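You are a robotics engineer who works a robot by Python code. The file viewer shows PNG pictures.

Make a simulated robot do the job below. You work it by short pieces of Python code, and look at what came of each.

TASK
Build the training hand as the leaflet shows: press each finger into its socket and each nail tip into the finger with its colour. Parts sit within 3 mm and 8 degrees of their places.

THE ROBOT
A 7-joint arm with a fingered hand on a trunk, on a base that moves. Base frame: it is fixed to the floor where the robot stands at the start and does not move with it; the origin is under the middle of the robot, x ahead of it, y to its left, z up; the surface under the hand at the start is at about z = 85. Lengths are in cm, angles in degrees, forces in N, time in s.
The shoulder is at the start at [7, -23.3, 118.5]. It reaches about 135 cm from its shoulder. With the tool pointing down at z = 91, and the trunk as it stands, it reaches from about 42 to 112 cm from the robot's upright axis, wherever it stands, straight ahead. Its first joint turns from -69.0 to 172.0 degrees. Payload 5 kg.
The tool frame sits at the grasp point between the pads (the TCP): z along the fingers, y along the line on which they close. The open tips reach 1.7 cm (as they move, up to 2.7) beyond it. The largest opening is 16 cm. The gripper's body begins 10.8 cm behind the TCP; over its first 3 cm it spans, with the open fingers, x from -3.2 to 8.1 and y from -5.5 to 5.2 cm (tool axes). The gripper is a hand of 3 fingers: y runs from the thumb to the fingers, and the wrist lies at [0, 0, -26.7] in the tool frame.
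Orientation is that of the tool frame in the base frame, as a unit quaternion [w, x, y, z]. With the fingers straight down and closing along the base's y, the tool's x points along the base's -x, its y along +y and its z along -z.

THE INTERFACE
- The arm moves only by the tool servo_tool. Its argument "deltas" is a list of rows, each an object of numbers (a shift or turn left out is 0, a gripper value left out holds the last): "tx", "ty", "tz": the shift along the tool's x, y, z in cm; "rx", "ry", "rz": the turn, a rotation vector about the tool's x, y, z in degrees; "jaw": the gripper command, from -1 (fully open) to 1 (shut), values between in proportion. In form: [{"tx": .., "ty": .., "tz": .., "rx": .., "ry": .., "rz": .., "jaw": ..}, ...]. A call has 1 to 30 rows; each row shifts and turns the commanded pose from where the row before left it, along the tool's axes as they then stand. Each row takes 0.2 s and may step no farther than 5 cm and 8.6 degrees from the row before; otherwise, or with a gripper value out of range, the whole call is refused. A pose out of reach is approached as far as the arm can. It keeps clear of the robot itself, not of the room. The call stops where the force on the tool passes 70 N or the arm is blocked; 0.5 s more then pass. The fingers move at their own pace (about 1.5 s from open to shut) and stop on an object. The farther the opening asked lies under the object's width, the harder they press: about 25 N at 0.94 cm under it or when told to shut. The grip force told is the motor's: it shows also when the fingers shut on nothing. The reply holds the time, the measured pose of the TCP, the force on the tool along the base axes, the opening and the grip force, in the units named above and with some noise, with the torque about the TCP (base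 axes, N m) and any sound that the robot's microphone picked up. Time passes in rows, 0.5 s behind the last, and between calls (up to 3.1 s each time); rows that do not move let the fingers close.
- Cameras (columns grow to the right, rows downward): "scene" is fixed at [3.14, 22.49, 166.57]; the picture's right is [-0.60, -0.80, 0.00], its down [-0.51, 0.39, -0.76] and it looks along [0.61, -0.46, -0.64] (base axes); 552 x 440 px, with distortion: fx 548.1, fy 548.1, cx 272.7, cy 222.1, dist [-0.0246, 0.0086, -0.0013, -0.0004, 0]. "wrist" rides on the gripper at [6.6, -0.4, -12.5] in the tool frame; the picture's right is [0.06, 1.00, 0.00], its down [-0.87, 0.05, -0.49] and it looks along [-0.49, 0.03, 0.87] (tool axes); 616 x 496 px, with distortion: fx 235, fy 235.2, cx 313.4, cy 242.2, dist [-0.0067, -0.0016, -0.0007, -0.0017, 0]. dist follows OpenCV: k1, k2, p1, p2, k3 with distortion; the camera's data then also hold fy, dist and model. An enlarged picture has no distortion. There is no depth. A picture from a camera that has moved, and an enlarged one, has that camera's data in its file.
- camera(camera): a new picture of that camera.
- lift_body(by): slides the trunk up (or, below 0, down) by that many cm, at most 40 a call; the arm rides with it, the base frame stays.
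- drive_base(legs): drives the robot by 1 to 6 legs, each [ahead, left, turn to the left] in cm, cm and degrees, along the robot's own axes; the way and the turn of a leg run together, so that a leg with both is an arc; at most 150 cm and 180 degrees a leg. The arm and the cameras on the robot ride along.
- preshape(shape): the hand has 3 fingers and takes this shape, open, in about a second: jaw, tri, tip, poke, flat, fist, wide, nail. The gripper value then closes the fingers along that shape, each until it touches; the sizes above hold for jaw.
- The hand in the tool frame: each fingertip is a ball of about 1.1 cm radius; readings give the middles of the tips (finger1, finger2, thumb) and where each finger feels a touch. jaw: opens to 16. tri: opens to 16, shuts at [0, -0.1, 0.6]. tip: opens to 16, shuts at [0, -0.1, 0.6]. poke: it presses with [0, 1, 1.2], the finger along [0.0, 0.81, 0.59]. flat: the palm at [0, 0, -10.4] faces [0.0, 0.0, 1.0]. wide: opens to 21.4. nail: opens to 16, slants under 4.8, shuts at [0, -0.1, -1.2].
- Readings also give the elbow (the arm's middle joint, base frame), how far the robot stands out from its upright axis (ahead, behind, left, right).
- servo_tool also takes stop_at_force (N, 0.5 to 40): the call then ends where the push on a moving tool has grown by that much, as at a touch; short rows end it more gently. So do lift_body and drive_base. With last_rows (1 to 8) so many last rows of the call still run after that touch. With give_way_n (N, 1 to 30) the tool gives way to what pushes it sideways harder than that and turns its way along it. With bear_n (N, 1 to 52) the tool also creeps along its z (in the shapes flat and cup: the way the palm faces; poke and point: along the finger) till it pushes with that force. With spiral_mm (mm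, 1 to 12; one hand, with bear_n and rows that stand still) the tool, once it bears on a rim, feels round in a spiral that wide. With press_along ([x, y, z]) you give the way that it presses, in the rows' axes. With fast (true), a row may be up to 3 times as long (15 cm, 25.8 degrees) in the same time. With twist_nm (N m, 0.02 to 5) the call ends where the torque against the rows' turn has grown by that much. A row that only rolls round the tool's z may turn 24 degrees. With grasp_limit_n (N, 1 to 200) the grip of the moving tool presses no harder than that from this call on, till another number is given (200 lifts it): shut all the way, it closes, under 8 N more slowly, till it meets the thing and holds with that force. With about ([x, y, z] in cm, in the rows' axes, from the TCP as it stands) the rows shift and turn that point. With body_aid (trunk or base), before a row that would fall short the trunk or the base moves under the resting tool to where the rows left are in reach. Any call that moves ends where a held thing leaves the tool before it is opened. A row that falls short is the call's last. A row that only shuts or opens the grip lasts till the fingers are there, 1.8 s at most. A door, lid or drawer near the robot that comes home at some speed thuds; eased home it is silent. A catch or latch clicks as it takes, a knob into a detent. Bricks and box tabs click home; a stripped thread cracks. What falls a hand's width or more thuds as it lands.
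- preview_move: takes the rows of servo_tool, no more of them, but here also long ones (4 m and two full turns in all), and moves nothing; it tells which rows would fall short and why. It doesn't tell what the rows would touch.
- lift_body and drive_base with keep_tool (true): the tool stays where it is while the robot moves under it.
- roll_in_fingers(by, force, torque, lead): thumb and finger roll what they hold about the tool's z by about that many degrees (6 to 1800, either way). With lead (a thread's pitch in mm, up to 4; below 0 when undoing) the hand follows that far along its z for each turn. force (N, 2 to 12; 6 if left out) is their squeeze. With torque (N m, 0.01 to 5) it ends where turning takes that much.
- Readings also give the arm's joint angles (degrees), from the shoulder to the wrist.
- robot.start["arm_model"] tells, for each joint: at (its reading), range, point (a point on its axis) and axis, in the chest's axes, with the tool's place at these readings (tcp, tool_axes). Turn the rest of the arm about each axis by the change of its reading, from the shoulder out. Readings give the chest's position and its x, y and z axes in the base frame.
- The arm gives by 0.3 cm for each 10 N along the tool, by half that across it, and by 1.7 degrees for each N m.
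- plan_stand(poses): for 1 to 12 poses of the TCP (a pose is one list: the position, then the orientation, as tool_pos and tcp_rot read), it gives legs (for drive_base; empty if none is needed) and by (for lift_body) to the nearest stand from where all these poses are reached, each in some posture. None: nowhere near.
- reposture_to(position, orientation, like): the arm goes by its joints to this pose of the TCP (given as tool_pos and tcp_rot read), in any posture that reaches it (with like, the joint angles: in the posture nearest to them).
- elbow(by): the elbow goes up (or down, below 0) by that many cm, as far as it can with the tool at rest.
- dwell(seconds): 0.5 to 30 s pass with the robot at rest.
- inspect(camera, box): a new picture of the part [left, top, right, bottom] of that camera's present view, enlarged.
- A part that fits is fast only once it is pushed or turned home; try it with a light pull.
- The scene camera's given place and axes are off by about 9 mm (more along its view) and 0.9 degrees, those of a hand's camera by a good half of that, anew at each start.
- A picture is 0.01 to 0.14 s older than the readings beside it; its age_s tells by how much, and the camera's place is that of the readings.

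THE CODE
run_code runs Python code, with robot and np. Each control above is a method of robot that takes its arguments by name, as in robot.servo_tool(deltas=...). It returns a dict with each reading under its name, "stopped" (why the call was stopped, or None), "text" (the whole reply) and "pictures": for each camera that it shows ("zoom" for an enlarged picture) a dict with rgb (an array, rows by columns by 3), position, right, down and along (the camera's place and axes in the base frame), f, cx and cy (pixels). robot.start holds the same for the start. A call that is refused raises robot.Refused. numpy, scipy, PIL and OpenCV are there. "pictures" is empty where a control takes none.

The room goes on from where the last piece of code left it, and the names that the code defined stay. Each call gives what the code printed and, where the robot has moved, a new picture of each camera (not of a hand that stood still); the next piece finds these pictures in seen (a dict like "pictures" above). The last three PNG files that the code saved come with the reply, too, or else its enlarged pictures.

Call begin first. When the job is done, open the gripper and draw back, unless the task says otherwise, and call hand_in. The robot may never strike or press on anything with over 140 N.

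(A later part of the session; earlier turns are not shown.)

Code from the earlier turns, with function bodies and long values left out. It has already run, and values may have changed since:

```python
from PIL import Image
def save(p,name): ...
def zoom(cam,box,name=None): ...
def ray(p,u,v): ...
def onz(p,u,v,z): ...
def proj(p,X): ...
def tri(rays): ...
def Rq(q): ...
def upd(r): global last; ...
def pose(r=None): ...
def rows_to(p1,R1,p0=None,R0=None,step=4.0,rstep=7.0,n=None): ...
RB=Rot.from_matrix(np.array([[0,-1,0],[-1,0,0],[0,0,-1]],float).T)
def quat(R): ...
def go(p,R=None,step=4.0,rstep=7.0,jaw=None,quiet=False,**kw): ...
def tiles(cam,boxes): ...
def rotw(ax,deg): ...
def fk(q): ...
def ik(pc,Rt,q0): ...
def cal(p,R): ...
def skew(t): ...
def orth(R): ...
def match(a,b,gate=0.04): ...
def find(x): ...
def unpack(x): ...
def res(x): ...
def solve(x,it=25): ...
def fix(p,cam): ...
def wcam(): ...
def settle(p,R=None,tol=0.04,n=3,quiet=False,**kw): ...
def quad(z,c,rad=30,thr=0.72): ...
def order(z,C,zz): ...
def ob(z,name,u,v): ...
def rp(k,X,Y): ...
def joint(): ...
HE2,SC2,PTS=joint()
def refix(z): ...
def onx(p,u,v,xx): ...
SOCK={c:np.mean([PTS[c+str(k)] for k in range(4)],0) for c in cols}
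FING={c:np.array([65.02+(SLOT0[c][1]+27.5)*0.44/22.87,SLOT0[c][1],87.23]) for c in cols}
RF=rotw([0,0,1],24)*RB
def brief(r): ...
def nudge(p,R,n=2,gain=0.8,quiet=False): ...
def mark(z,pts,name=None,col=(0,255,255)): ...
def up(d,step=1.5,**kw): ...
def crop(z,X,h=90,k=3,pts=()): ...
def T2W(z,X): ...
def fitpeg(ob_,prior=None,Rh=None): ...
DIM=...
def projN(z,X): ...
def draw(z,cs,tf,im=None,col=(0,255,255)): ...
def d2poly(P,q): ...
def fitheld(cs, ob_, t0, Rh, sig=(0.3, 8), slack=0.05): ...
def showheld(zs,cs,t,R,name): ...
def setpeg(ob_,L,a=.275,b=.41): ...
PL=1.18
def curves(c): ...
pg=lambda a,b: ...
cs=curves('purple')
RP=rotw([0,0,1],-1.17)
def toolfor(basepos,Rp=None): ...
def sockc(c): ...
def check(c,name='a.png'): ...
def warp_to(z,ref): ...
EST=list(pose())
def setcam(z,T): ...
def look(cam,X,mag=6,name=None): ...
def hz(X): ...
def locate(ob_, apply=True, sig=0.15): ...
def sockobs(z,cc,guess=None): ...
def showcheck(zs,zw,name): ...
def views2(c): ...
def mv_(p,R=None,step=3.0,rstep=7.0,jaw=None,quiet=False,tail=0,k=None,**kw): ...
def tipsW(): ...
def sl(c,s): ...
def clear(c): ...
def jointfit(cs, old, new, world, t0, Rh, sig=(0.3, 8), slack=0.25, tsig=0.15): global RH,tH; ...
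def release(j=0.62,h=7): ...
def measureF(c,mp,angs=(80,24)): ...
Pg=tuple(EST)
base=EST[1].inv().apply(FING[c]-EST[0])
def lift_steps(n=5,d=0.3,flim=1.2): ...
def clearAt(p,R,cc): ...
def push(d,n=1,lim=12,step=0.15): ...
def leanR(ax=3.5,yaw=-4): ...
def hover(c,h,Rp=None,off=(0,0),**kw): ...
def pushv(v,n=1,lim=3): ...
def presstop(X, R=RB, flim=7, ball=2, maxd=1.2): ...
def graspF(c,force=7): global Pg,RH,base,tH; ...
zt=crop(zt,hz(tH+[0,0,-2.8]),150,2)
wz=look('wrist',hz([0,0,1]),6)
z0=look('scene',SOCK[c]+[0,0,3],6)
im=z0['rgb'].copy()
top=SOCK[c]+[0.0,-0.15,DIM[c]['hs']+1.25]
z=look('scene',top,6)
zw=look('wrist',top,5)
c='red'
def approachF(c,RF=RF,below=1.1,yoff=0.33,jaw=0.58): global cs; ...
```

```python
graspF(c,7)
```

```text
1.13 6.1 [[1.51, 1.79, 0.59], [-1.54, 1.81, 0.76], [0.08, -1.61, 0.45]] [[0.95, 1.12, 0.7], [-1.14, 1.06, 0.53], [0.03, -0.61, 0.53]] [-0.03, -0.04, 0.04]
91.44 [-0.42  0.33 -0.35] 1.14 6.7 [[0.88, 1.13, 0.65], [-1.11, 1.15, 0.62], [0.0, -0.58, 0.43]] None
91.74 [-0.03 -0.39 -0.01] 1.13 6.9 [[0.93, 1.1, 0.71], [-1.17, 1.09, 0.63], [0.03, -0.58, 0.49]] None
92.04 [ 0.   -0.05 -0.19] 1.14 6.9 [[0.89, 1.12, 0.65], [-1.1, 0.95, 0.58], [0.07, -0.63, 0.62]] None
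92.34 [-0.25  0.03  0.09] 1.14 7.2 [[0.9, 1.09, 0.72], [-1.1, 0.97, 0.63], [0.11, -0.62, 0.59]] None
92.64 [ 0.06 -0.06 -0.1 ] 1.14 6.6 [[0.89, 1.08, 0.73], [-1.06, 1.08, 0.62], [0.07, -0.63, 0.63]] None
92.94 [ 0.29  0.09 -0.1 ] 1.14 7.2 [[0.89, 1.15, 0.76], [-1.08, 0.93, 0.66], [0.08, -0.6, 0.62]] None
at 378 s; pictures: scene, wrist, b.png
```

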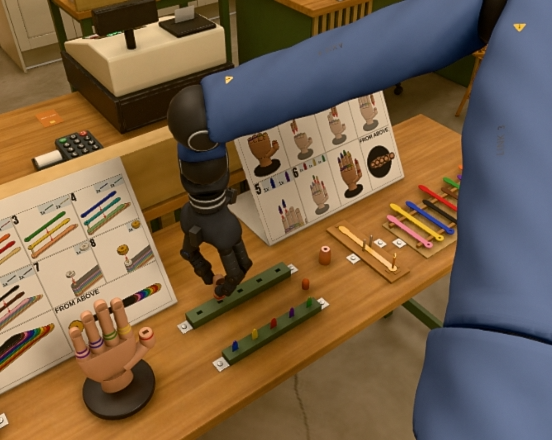

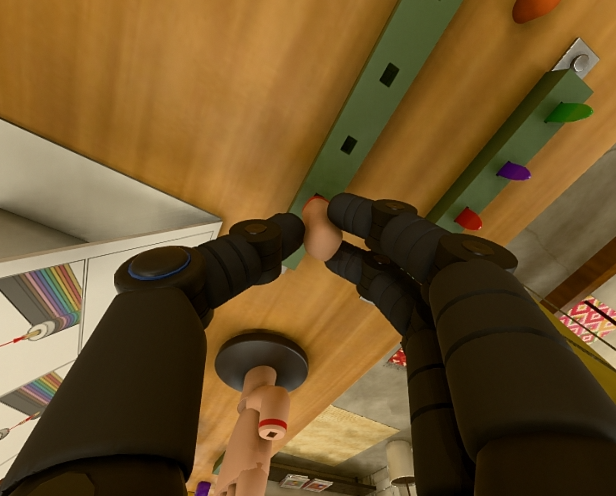

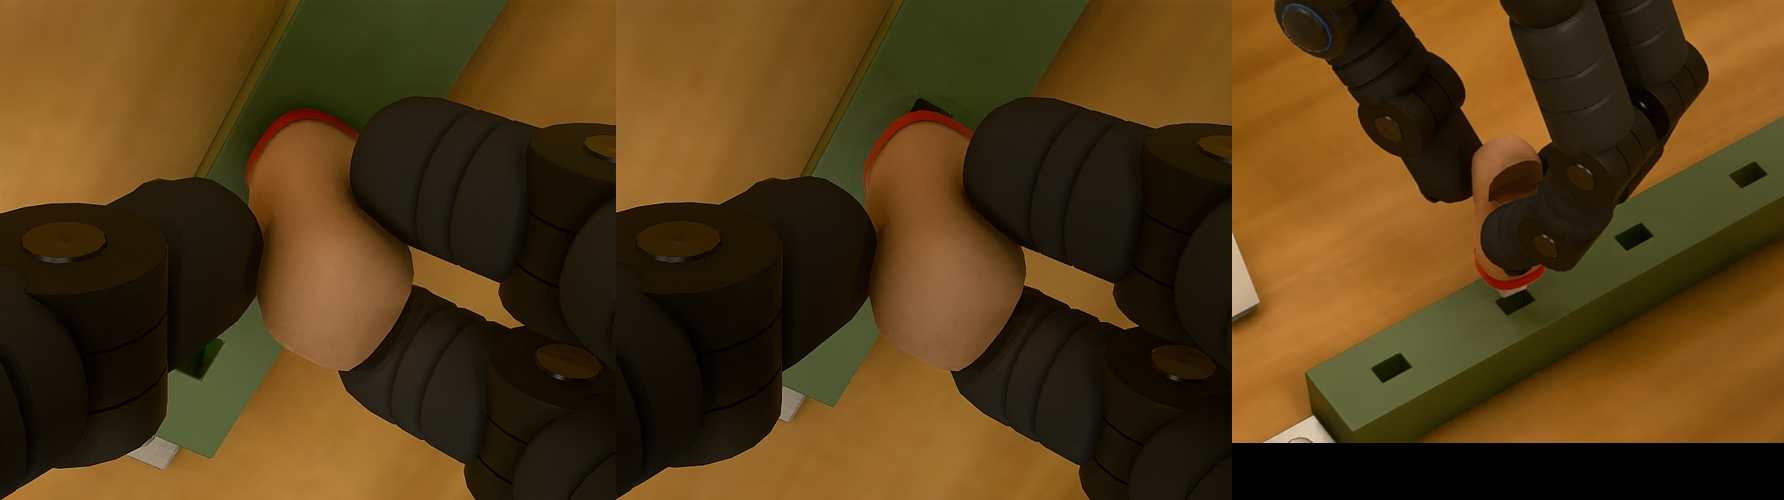

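```python
mv_(EST[0]+[0,0,4],step=1.5)
M=measureF(c,[60.8,-1,110])
```

```text
t 379.0 est [ 65.559 -11.334  96.976] read-est [0.041 0.024 0.084] [ 0.  -0.   0.1] F [-0.8, 1.0, 0.5] open 1.14 grip 7.4 stop None []
t 383.6 est [ 60.76   -0.97  109.995] read-est [-0.04   0.03  -0.005] [0.  0.1 0.2] F [-0.14, 0.08, -0.13] open 1.14 grip 7.1 stop None []
t 386.3 est [ 60.85   -0.96  109.985] read-est [ 0.05   0.04  -0.015] [0.3 0.2 0.1] F [-0.23, 0.07, -0.44] open 1.14 grip 7.1 stop None []
[[1.55, 1.79, 0.62], [-1.49, 1.75, 0.59], [0.08, -1.61, 0.45]] 7.1
at 386 s; pictures: scene, wrist, a.png
```

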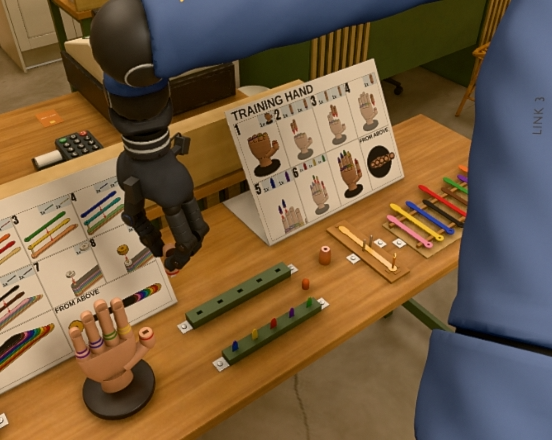

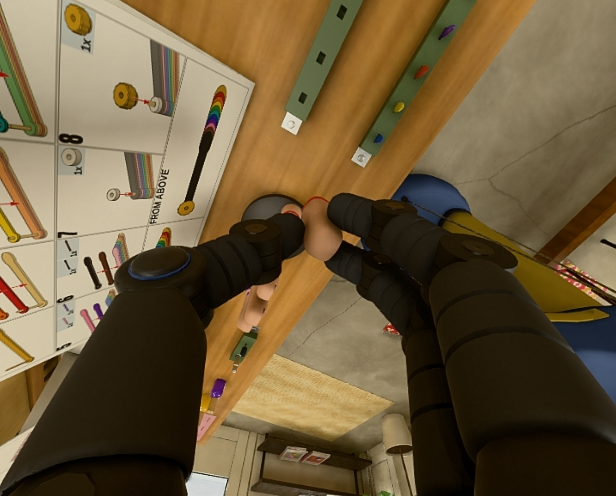

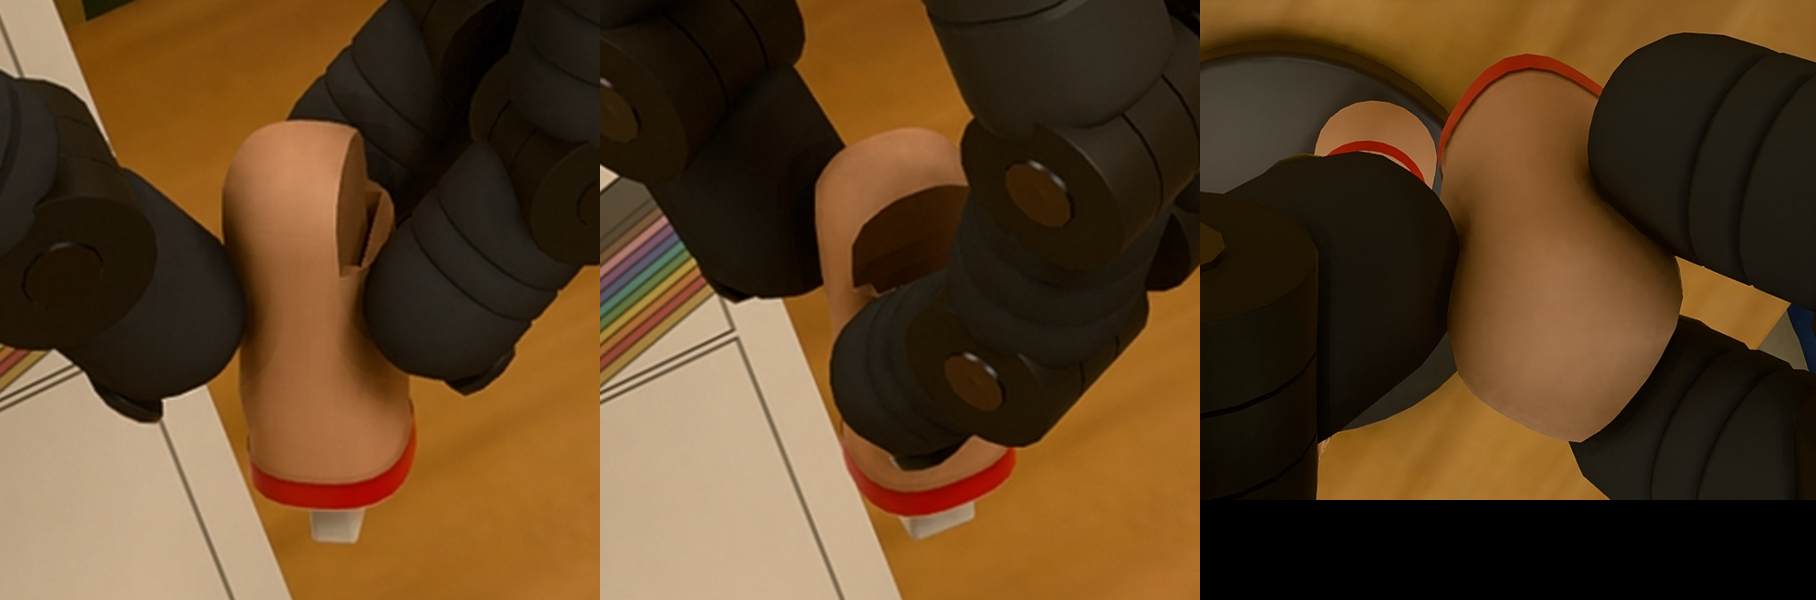

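```python
ob_=[(M[0],pg(1,1),[(313,541)]),(M[0],pg(-1,1),[(356,543)]),(M[0],'rb',[(256,488),(285,505),(330,510),(380,502),(411,468)]),(M[0],sl(c,1),[(363,264)]),(M[0],sl(c,-1),[(381,195)]),(M[0],'face',[(358,133),(342,170),(336,220)]),
(M[1],pg(-1,1),[(315,540)]),(M[1],pg(-1,-1),[(374,517)]),(M[1],'rb',[(250,475),(275,506),(310,517),(360,505),(408,477)]),(M[1],'face',[(253,260),(262,225),(295,198),(345,185)]),
(M[2],'rb',[(240,150),(270,85),(310,57),(345,56),(398,88)]),(M[2],'rt',[(280,92),(320,69),(360,75)]),(M[2],'face',[(385,440),(420,410),(450,370)])]
tH,RH=fitheld(cs,ob_,base,Pg[1].inv(),slack=0.2,sig=(0.3,10))
showheld(M,cs,tH,RH,'a.png')
clearAt(*toolfor(SOCK[c]),'yellow')
p,R=toolfor(SOCK[c]+[0,0,PL+8]);mv_(p+[0,-1,0],R,tail=1)
p,R=toolfor(SOCK[c]+[0,0,PL+4.5]);mv_(p,R,step=0.7,tail=3,stop_at_force=2)
zs,zw=views2(c);showcheck(zs,zw,'b.png')
```

```text
shift [-0.088  0.088 -0.14 ] rot(piece axes) [ 1.6 -3.7 -5.4] sd [0.03 0.02 0.08 0.39 0.18 0.97] rms mm 0.24 slack [ 0.01  0.05 -0.09 -0.03 -0.02 -0.01]
yellow [3.23 1.09 1.02] ball z - top [-6.6  -6.56 -6.66] yaw [-0.8  3.9 28.1]
t 387.4 est [ 61.226   4.523 108.777] read-est [-0.006 -0.133  0.033] [-0.1  0.3  0.1] F [0.1, -0.8, -0.3] open 1.14 grip 6.8 stop None []
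t 390.3 est [ 61.292   5.562 105.208] read-est [ 0.148 -0.042 -0.128] [0.2 0.1 0.1] F [-0.02, -0.24, -0.13] open 1.1 grip 7.0 stop None []
at 390 s; pictures: scene, wrist, a.png, b.png
```

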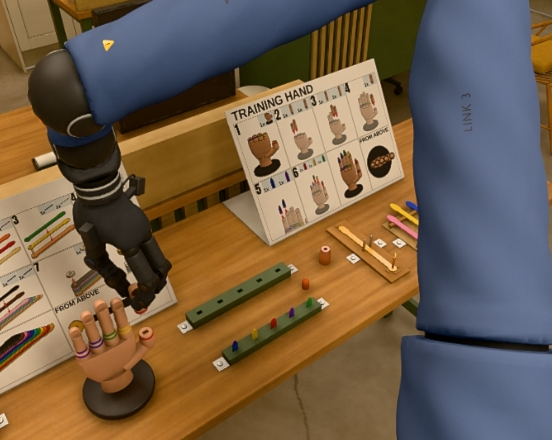

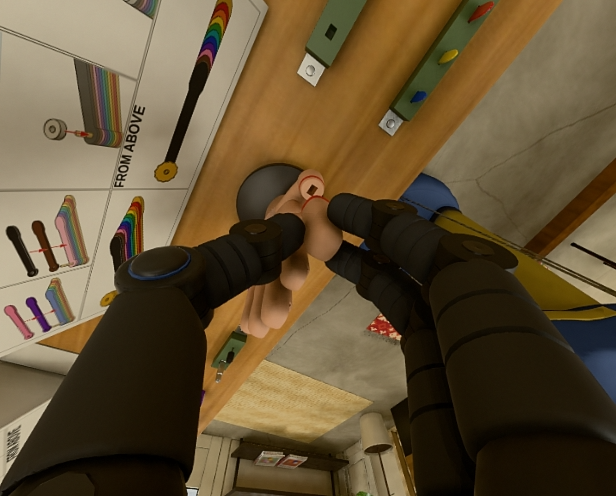

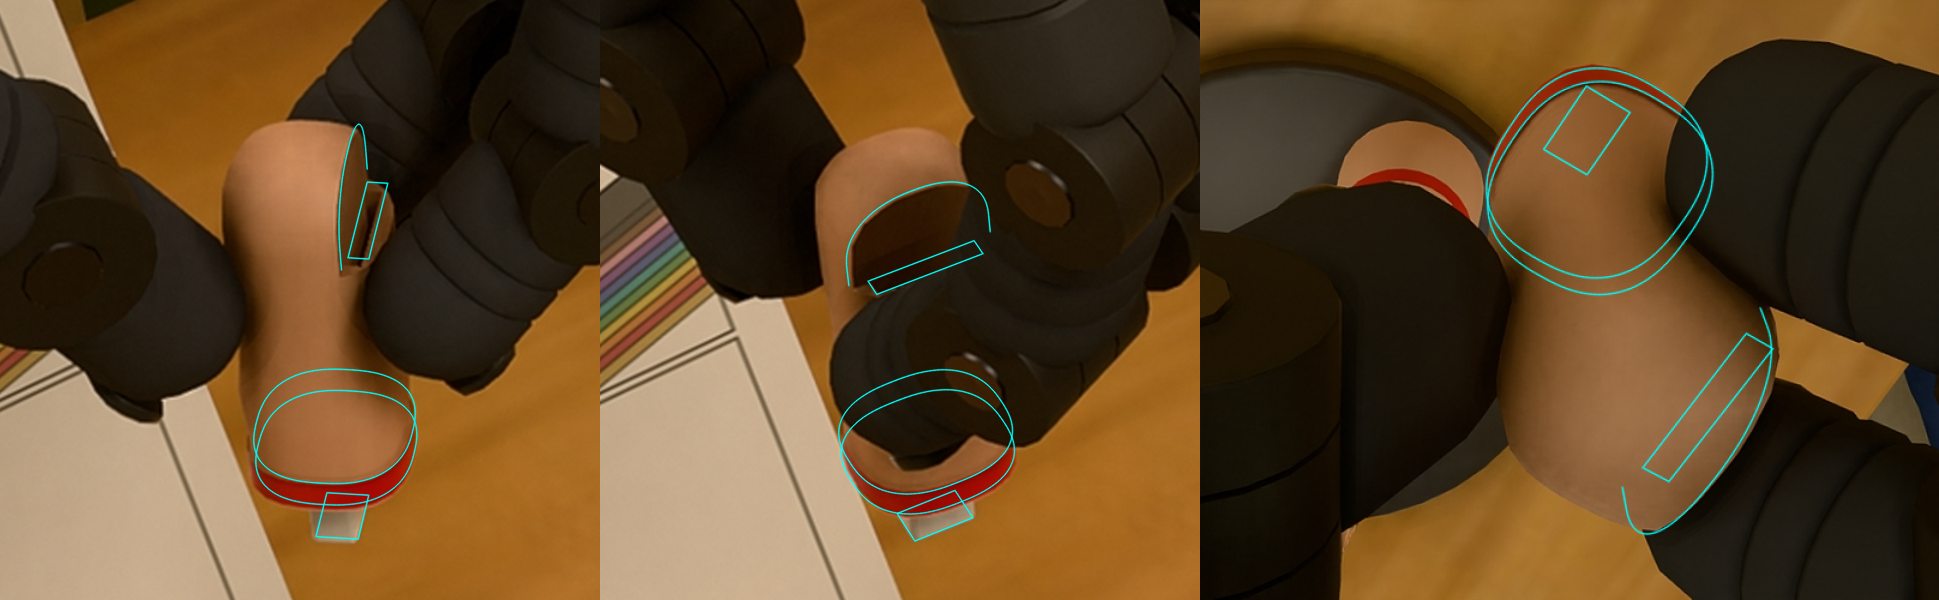

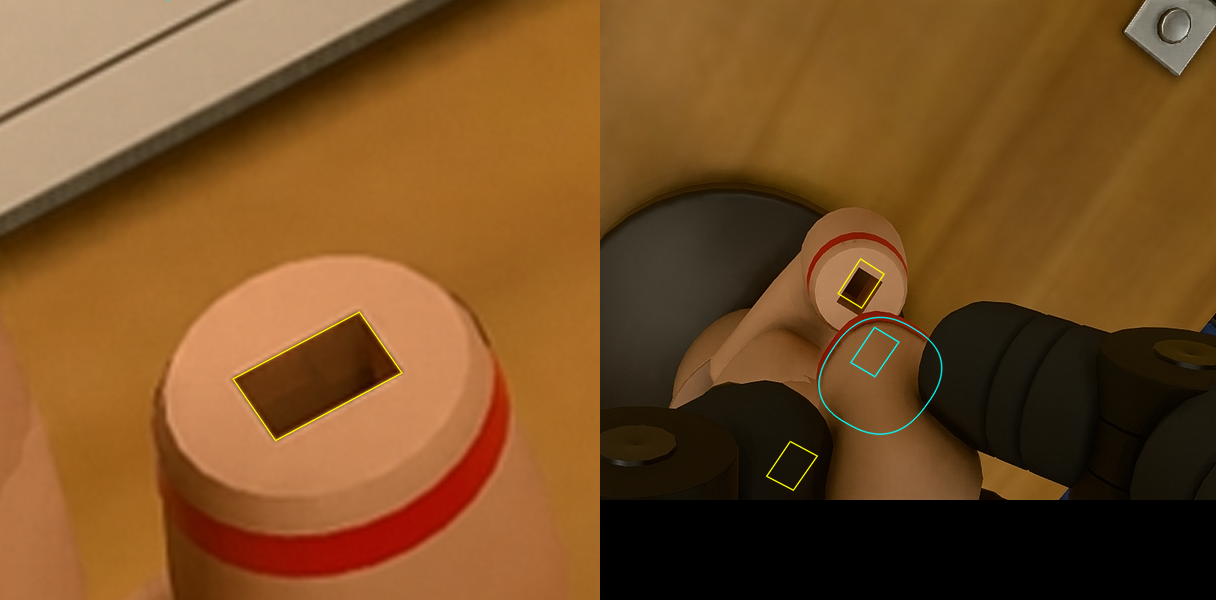

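```python
locate(sockobs(zw,'red',guess=(260,291)))
hover(c,1.0,stop_at_force=2)
def views3():
    global zs,zw,wz,zt
    zs,zw=views2(c)
    wz=look('wrist',hz([0,0,1]),6);zt=look('scene',hz(tH+[0,0,-2.6]),6);zt=crop(zt,hz(tH+[0,0,-2.8]),150,2)
    Image.fromarray(np.hstack([zs['rgb'],zt['rgb'],np.pad(wz['rgb'],((0,100),(0,0),(0,0)))])).save('a.png')
    showheld([zs,zt,wz],cs,tH,RH,'b.png')
views3()
```

```text
Traceback (most recent call last):
  File "code87", line 1, in <module>
    locate(sockobs(zw,'red',guess=(260,291)))
           ~~~~~~~^^^^^^^^^^^^^^^^^^^^^^^^^^
  File "code34", line 48, in sockobs
    q=order(z,quad(z,g,rad=rad,thr=0.75),SOCK[cc][2]);return [(z,'w',PTS[cc+str(k)],q[k]) for k in range(4)]
              ~~~~^^^^^^^^^^^^^^^^^^^^^^
  File "code17", line 16, in quad
    vx,vy,px,py=cv2.fitLine(P[(s>.15)&(s<.85)&(nn<8)].astype(np.float32),cv2.DIST_HUBER,0,.01,.01).ravel();L.append(np.cross([px,py,1],[px+vx,py+vy,1]))
                ~~~~~~~~~~~^^^^^^^^^^^^^^^^^^^^^^^^^^^^^^^^^^^^^^^^^^^^^^^^^^^^^^^^^^^^^^^^^^^^^^^
cv2.error: OpenCV(4.12.0) /io/opencv/modules/imgproc/src/linefit.cpp:50: error: (-215:Assertion failed) count > 0 in function 'fitLine2D_wods'
at 390 s; pictures: none, as the robot has not moved
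```

```python
z=look('wrist',SOCK[c],6);zq=crop(z,SOCK[c],75,4);save(zq,'a.png');print([projN(zq,PTS['red'+str(k)])[0] for k in range(4)])
```

```text
[array([437.383, 242.146]), array([295.963, 152.114]), array([162.276, 360.358]), array([303.006, 446.124])]
at 390 s; pictures: a.png
```

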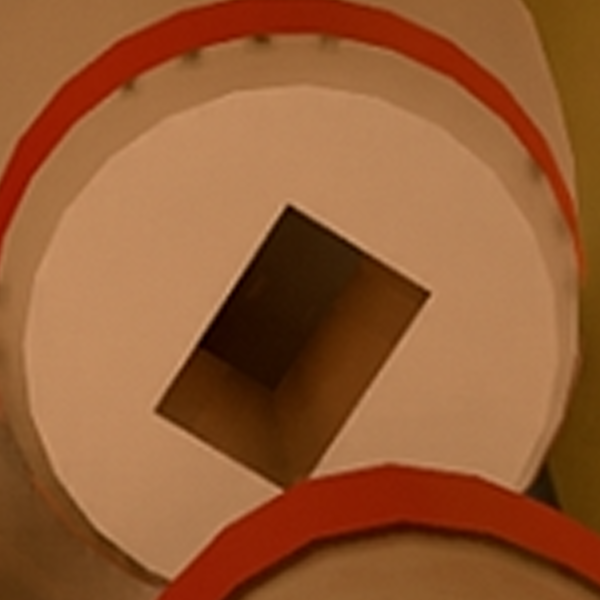

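```python
locate([(zq,'w',PTS['red0'],(432,293)),(zq,'w',PTS['red1'],(288,203)),(zq,'w',PTS['red2'],(154,411))])
hover(c,1.0,stop_at_force=2)
def views3():
    global zs,zw,wz,zt
    zs,zw=views2(c)
    wz=look('wrist',hz([0,0,1]),6);zt=look('scene',hz(tH+[0,0,-2.6]),6);zt=crop(zt,hz(tH+[0,0,-2.8]),150,2)
    Image.fromarray(np.hstack([zs['rgb'],zt['rgb'],np.pad(wz['rgb'],((0,100),(0,0),(0,0)))])).save('a.png')
    showheld([zs,zt,wz],cs,tH,RH,'b.png')
views3()
```

```text
tool correction [ 0.064 -0.164 -0.065 -0.018 -0.011  0.002] rms mm 0.04
t 392.5 est [ 61.196   5.649 101.777] read-est [-0.076  0.161  0.033] [0.  0.1 0.1] F [-0.01, 0.13, -0.4] open 1.1 grip 7.1 stop None []
at 392 s; pictures: scene, wrist, a.png, b.png
```

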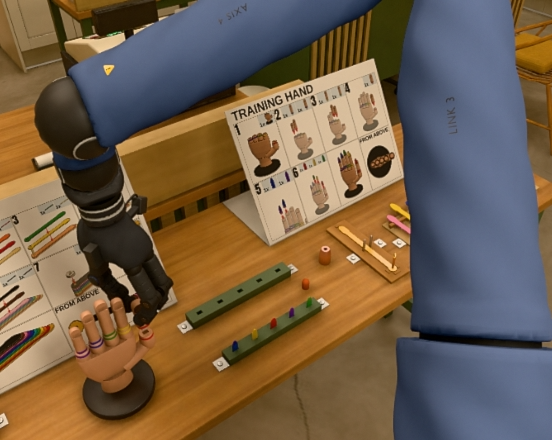

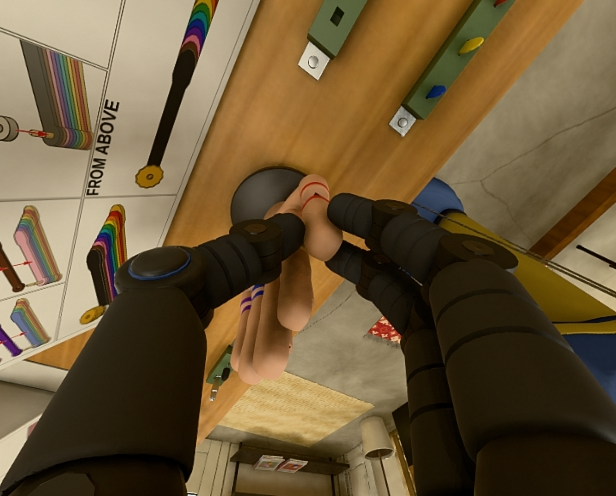

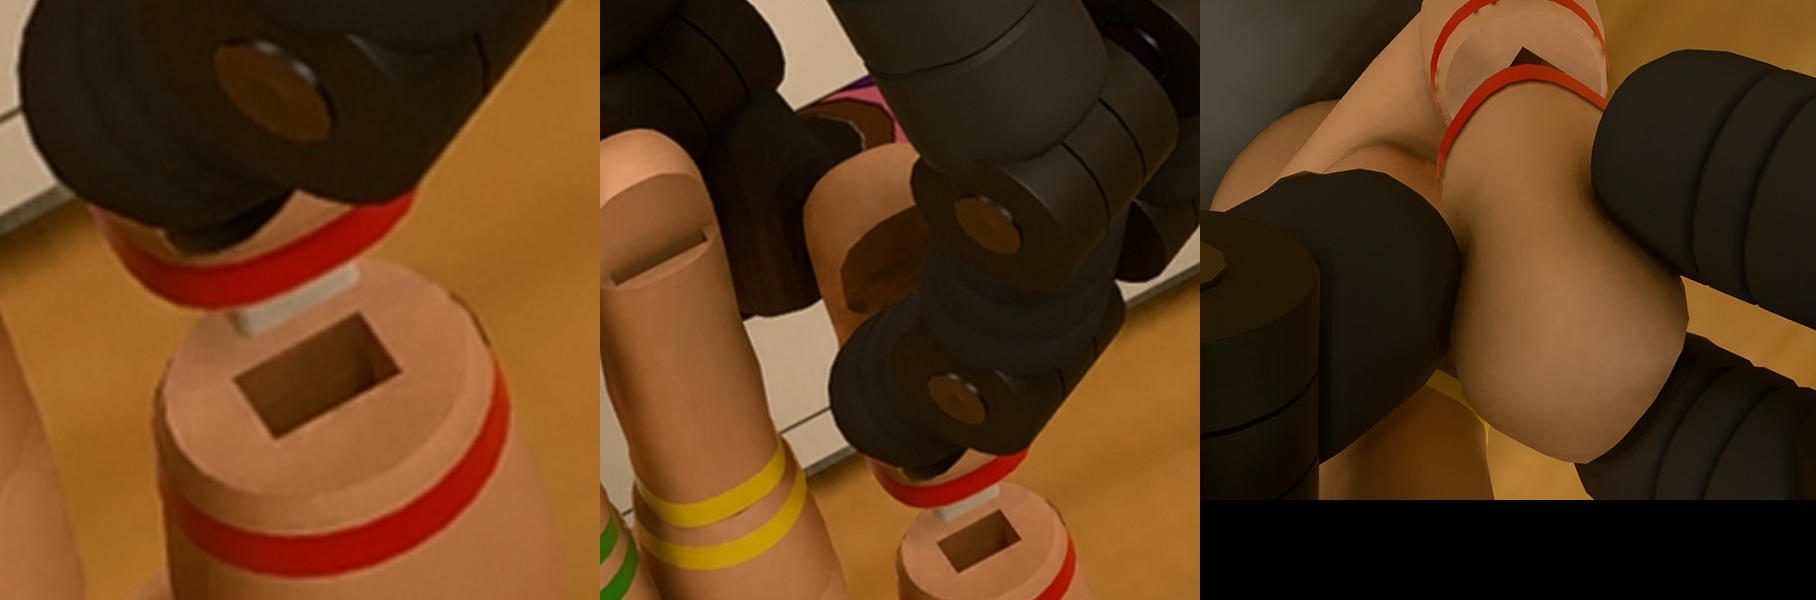

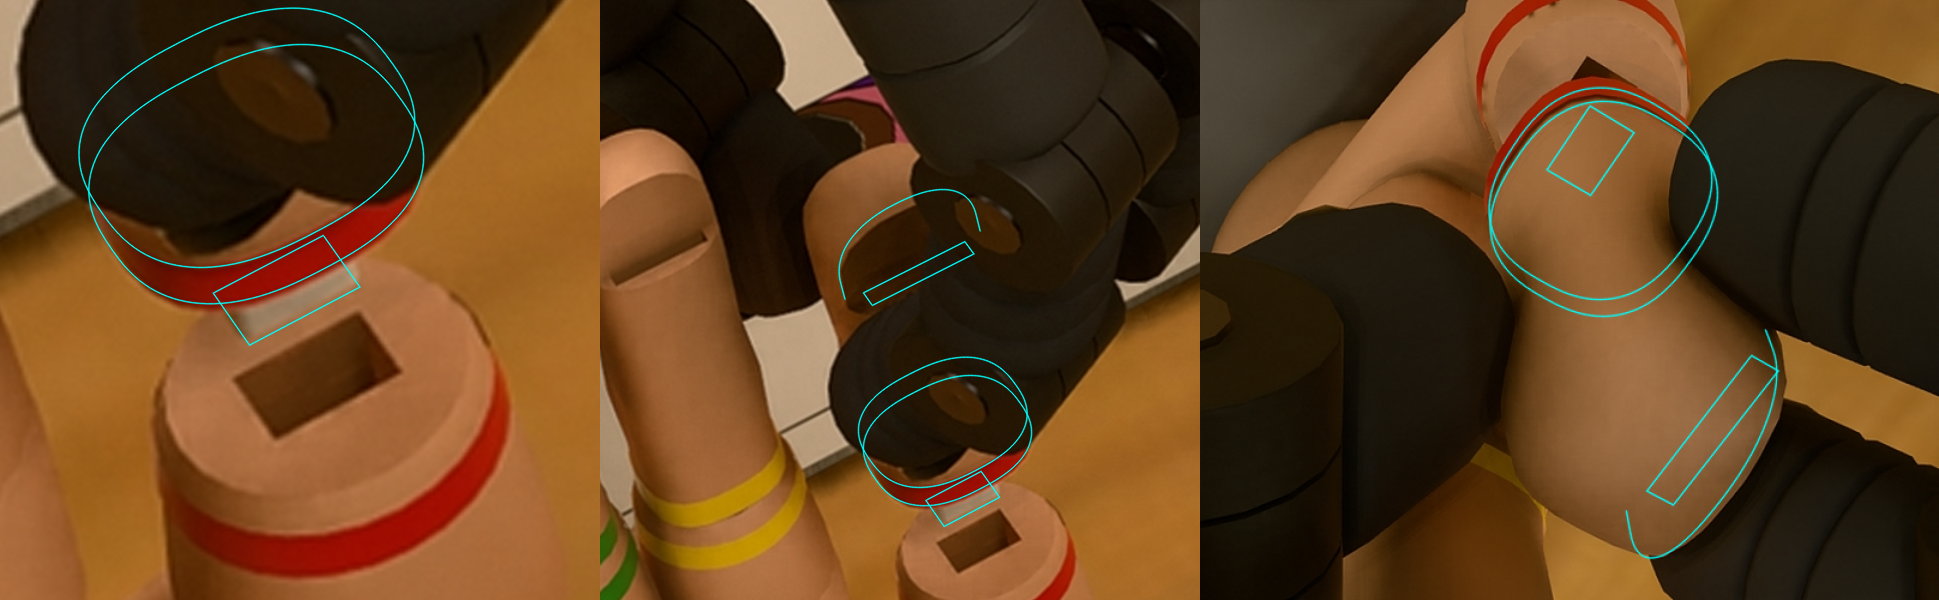

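```python
new=[(zs,pg(-1,1),[(243,339)]),(zs,pg(-1,-1),[(358,281)]),(zs,'rb',[(100,228),(140,285),(200,310),(260,300),(340,264),(400,222)]),(zs,'rt',[(150,258),(200,270),(270,256),(330,224)]),
(zt,'face',[(241,275),(250,245),(280,218),(312,206)]),
(wz,'rb',[(238,160),(270,95),(310,68),(345,65),(400,95)]),(wz,'rt',[(280,103),(320,80),(360,85)]),(wz,'face',[(388,462),(420,435),(455,392)])]
tH0,RH0=tH.copy(),RH
jointfit(cs,[],new,[(wz,'w',PTS['red1'],(322,47))],tH0,RH0,sig=(0.2,5),tsig=0.06)
print('peg bottom - socket',hz(tH+RH.apply([0,0,-PL]))-SOCK[c],np.degrees((EST[1]*RH*RP.inv()).as_rotvec()))
hover(c,0.2,stop_at_force=2);views3()
```

```text
shift [ 0.074 -0.035  0.065] rot [-0.6 -1.4 -0.8] tool [ 0.013  0.032 -0.013  0.078 -0.029  0.006] rms mm 0.19 slack []
peg bottom - socket [0.07  0.045 0.934] [-0.55  -1.41  -0.735]
t 393.4 est [ 61.259   5.595 101.019] read-est [ 0.081 -0.075 -0.039] [-0.4 -0.1 -0.2] F [0.45, -0.2, 0.02] open 1.1 grip 7.1 stop None []
at 393 s; pictures: scene, wrist, a.png, b.png
```

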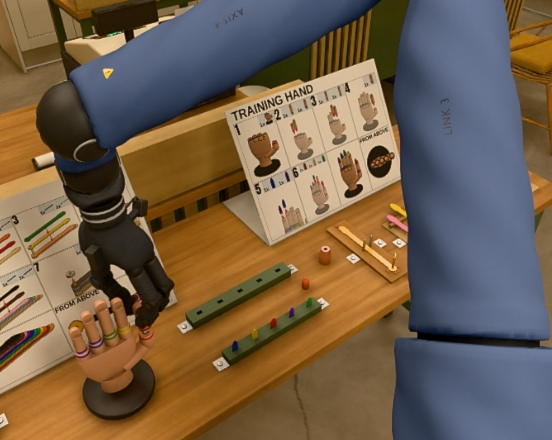

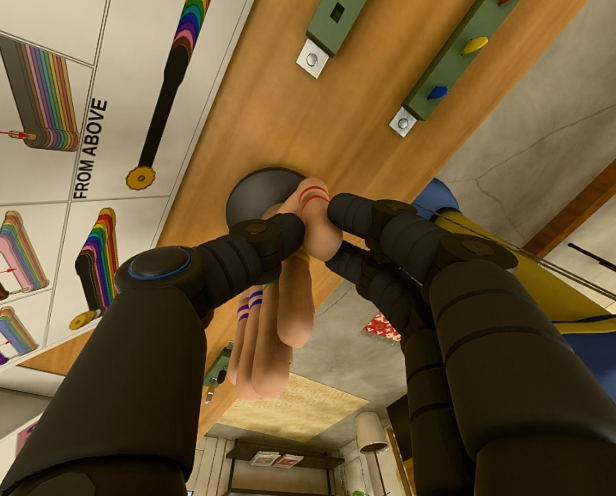

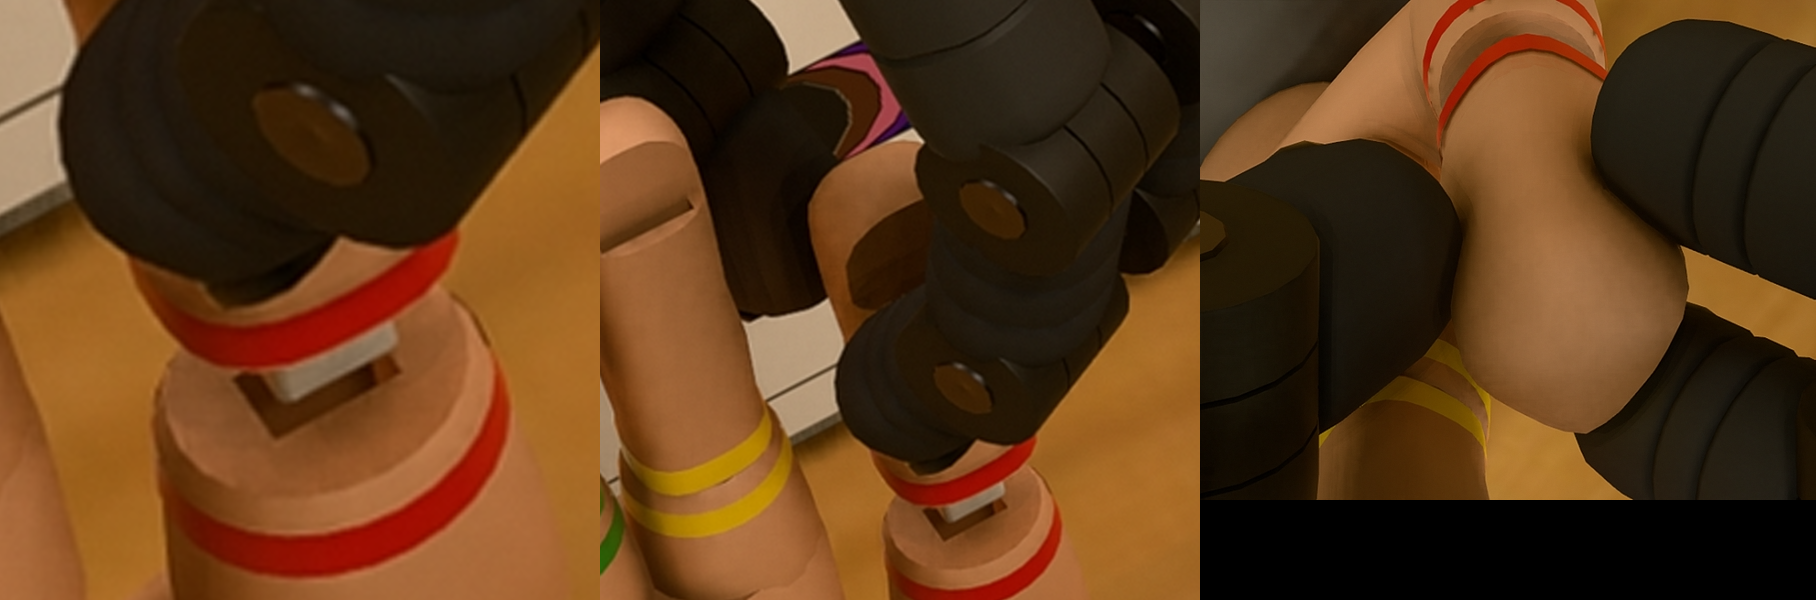

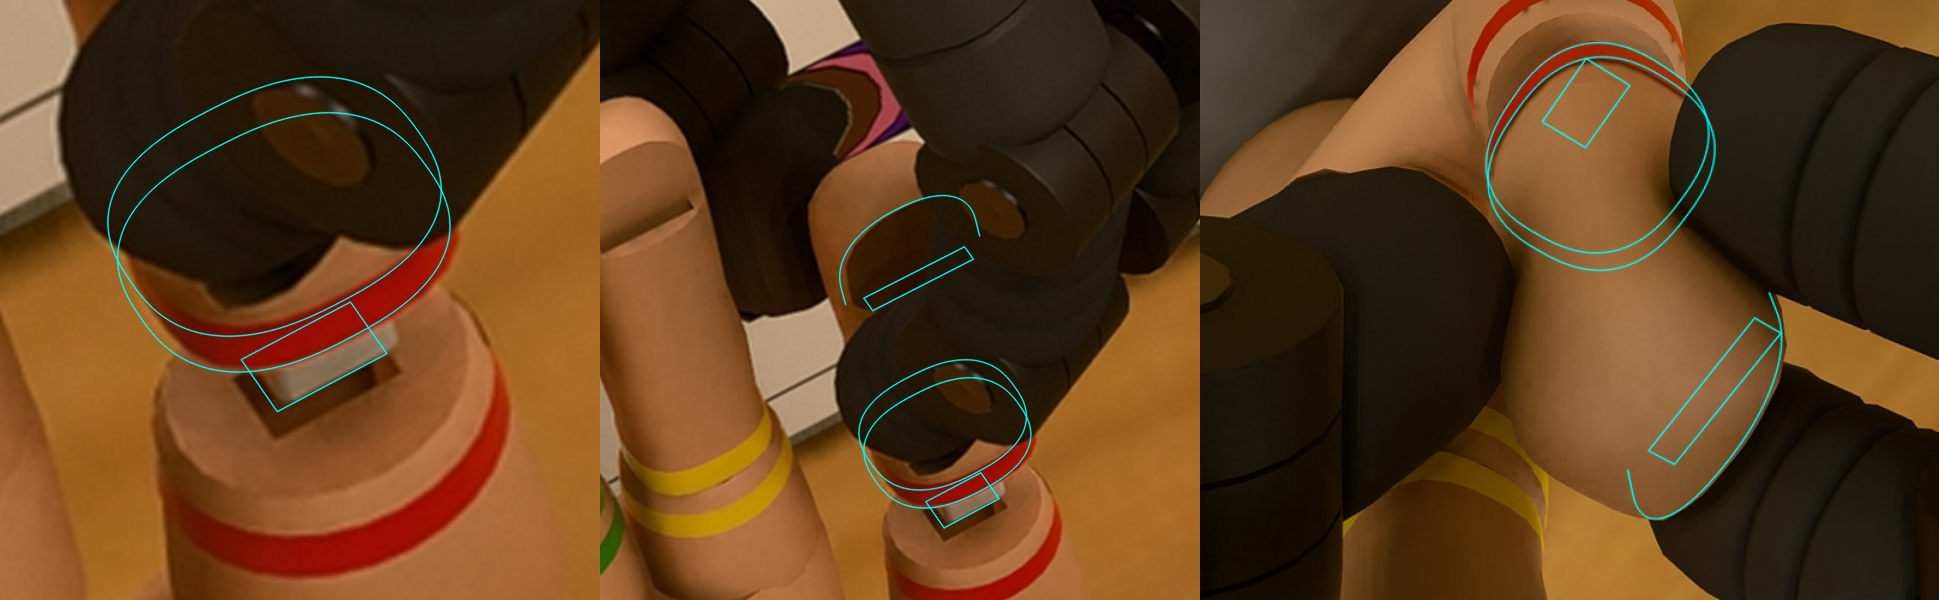

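```python
mv_(EST[0]+[-0.01,0.065,0],tail=1)
r=pushv(np.array([0,0,-1])*0.2,9,lim=3.0)
zs,zw=views2(c);showcheck(zs,zw,'a.png')
```

```text
t 394.1 est [ 61.249   5.66  101.019] read-est [-0.079 -0.04   0.021] [-0.3 -0.1 -0.1] F [0.5, 0.0, -0.8] open 1.11 grip 7.4 stop None []
est [ 61.25   5.66 100.82] F [-0.07  0.17  0.13] open 1.22 [[0.94, 1.18, 0.7], [-1.12, 1.01, 0.56], [0.1, -0.71, 0.4]] None []
est [ 61.25   5.66 100.62] F [-0.29 -0.59  0.09] open 1.23 [[0.92, 0.99, 0.7], [-1.1, 0.97, 0.6], [0.1, -0.67, 0.47]] None []
est [ 61.25   5.66 100.42] F [ 0.37 -0.28  3.48] open 1.23 [[0.86, 1.21, 0.65], [-1.17, 1.1, 0.48], [0.09, -0.77, 0.48]] None []
at 397 s; pictures: scene, wrist, a.png
```

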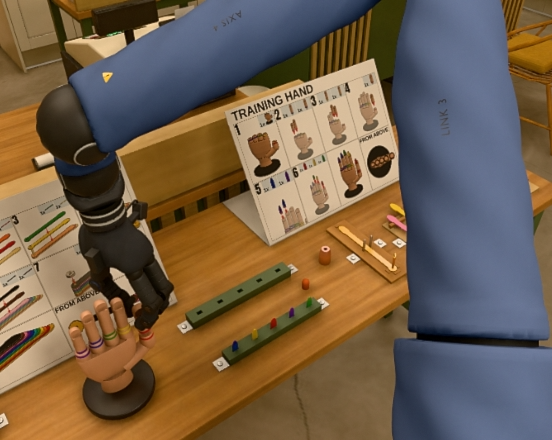

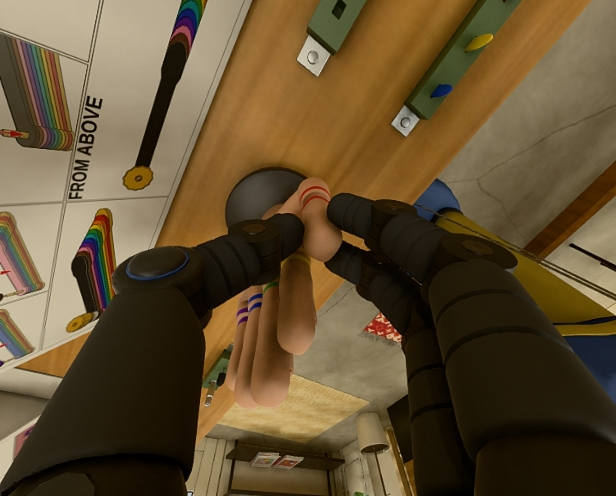

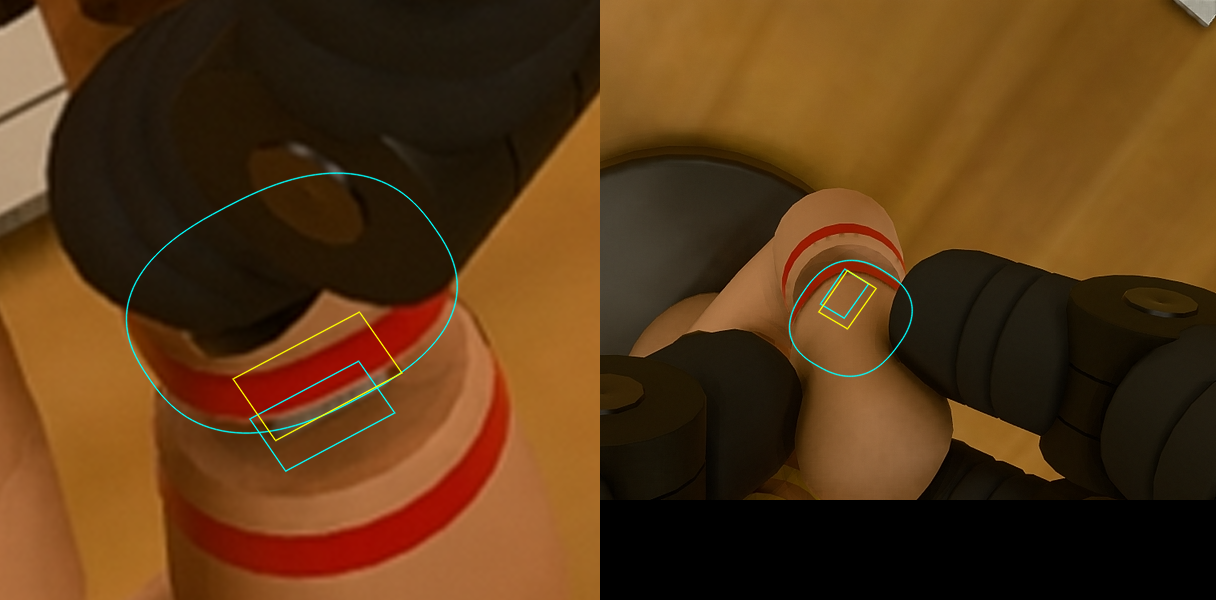

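```python
def wiggle(a=0.06,thr=1.5):
    p0=EST[0].copy()
    for d in [(1,0),(0,-1),(-1,0),(0,1),(1,1),(1,-1),(-1,-1),(-1,1),(0,0)]:
        r=mv_(p0+[a*d[0],a*d[1],0],tail=3,quiet=True);print(d,r['mean force'],[l for l in r['text'].split('\n') if 'heard' in l])
        if r['mean force'][2]<thr: return True
    return False
wiggle()
zs,zw=views2(c);save(zs,'a.png')
```

```text
(1, 0) [0.43, -0.36, 3.58] []
(0, -1) [1.04, 0.0, 3.52] []
(-1, 0) [0.7, 0.48, 2.6] []
(0, 1) [0.41, -0.71, 2.63] []
(1, 1) [0.16, -0.22, 1.69] []
(1, -1) [0.45, -0.2, 1.57] []
(-1, -1) [0.37, 0.26, 2.12] []
(-1, 1) [0.33, -0.44, 0.53] []
at 404 s; pictures: scene, wrist, a.png
```

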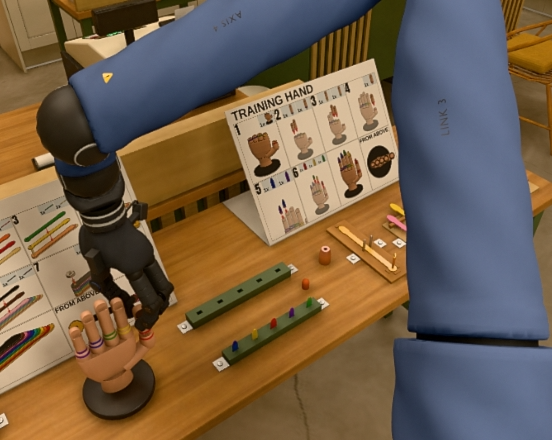

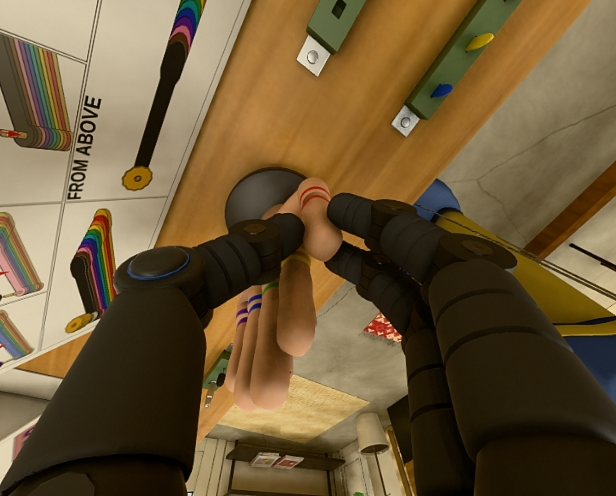

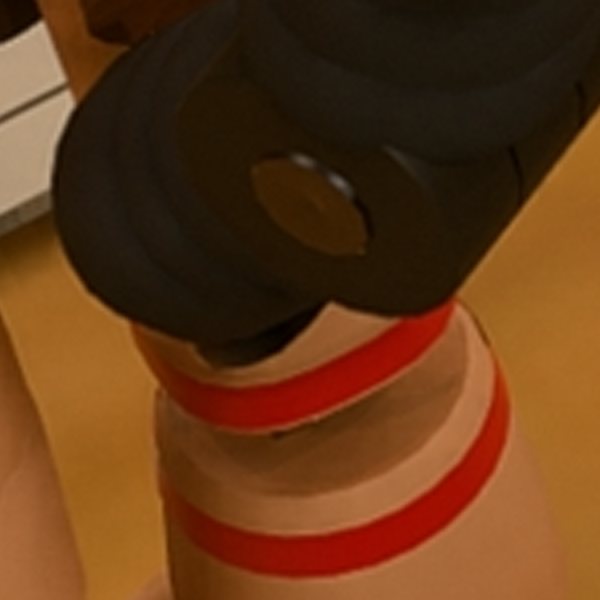

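```python
mv_(EST[0]+[0.05,-0.05,0],tail=1)
r=pushv(np.array([0,0,-1])*0.2,7,lim=3.3)
zs,zw=views2(c);showcheck(zs,zw,'a.png')
```

```text
t 404.9 est [ 61.239   5.67  100.419] read-est [-0.099  0.11   0.071] [-0.   0.   0.1] F [-0.3, -0.5, -0.7] open 1.17 grip 7.2 stop None []
est [ 61.24   5.67 100.22] F [ 0.65 -0.47  0.11] open 1.17 [[0.89, 1.14, 0.69], [-1.08, 1.04, 0.52], [0.09, -0.73, 0.64]] None []
est [ 61.24   5.67 100.02] F [ 0.15 -0.14  0.25] open 1.17 [[0.93, 1.09, 0.68], [-1.11, 0.98, 0.56], [0.1, -0.71, 0.45]] None []
est [61.24  5.67 99.82] F [ 0.48 -0.51  0.7 ] open 1.17 [[0.92, 1.09, 0.72], [-1.06, 1.01, 0.48], [0.09, -0.66, 0.54]] None []
est [61.24  5.67 99.62] F [ 0.55 -0.62  0.46] open 1.17 [[0.87, 1.08, 0.66], [-1.08, 0.96, 0.42], [0.13, -0.74, 0.5]] None []
est [61.24  5.67 99.42] F [-0.54 -2.01  3.43] open 1.14 [[0.9, 1.11, 0.67], [-1.07, 1.1, 0.72], [0.04, -0.66, 0.52]] None ['heard: snap']
at 410 s; pictures: scene, wrist, a.png
```

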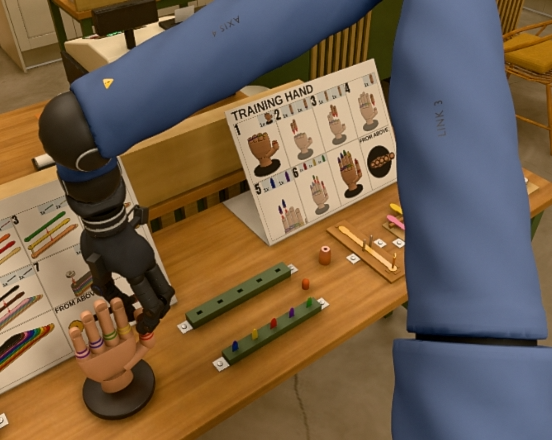

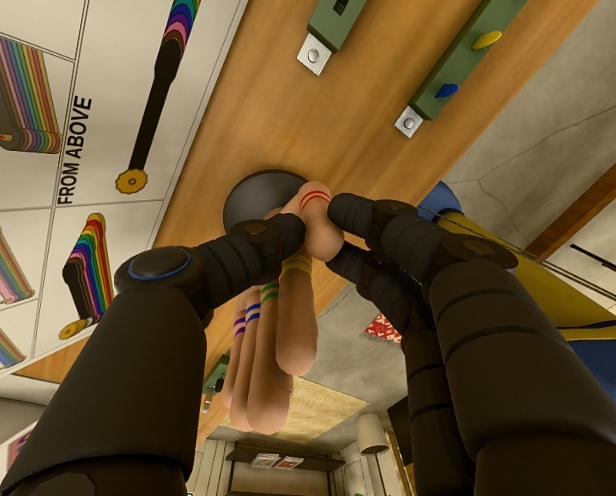

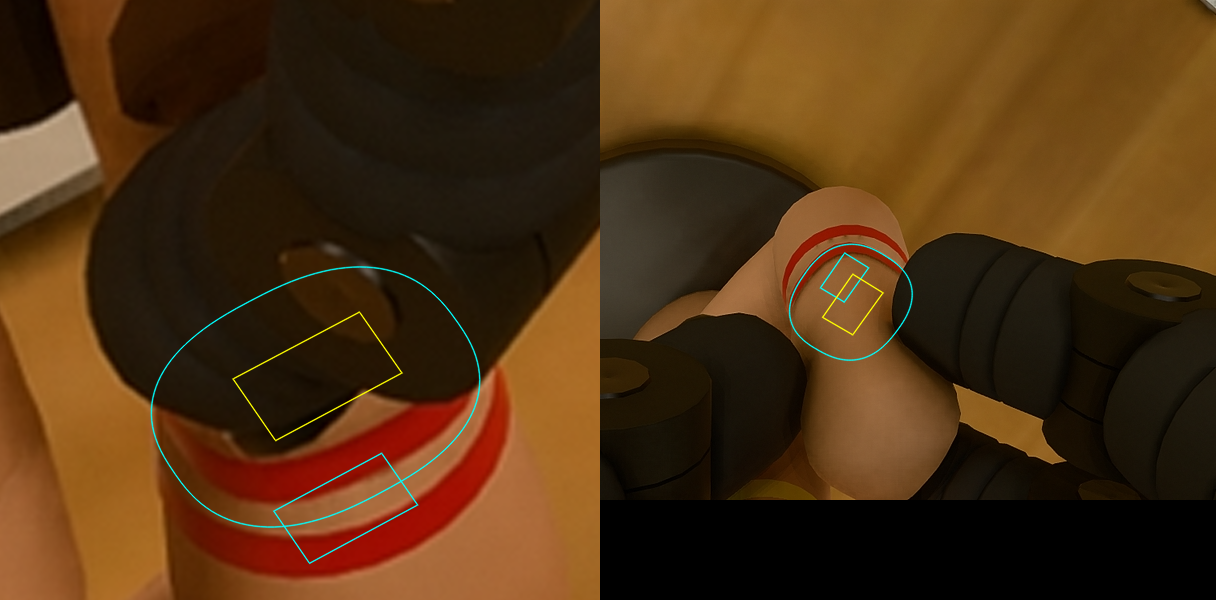

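```python
release(0.55,h=5)
mv_(EST[0]+[0,-1,9],step=2)
mv_([58.8,15,113],RB,jaw=-0.3,tail=3)
kA=look('wrist',[60.3,12,104.5],2.5,'a.png')
kA2=look('wrist',[60,5.4,100],5)
mv_([59,7,113],RB,tail=3)
kB=look('wrist',[60.3,10.5,103.5],3,'b.png')
mv_([59,-4,114],RB,tail=3)
kS=look('scene',[60.3,10.3,102],6,'c.png')
```

```text
3.67 None [-0.13, -0.81, 1.12]
t 414.0 est [ 61.224   5.67  104.455] read-est [-0.034 -0.     0.085] [ 0.   0.1 -0.1] F [0.1, 0.4, -0.4] open 3.67 grip 0.1 stop None []
t 415.6 est [ 61.237   4.665 113.478] read-est [ 0.013 -0.005  0.022] [ 0.1  0.  -0.1] F [-0.2, 0.3, -0.2] open 3.67 grip 0.0 stop None []
t 417.4 est [ 58.805  15.01  112.99 ] read-est [ 0.005  0.01  -0.01 ] [ 0.2 -0.  -0.2] F [-0.3, 0.51, -0.22] open 10.32 grip 0.1 stop None []
t 418.9 est [ 58.98    6.915 113.   ] read-est [-0.02  -0.085  0.   ] [ 0.3 -0.  -0. ] F [-0.21, -0.34, -0.25] open 10.32 grip 0.1 stop None []
t 420.6 est [ 59.     -3.925 113.96 ] read-est [ 0.     0.075 -0.04 ] [ 0.2 -0.  -0.2] F [0.04, -0.51, -0.13] open 10.32 grip 0.1 stop None []
at 421 s; pictures: scene, wrist, a.png, b.png, c.png
```

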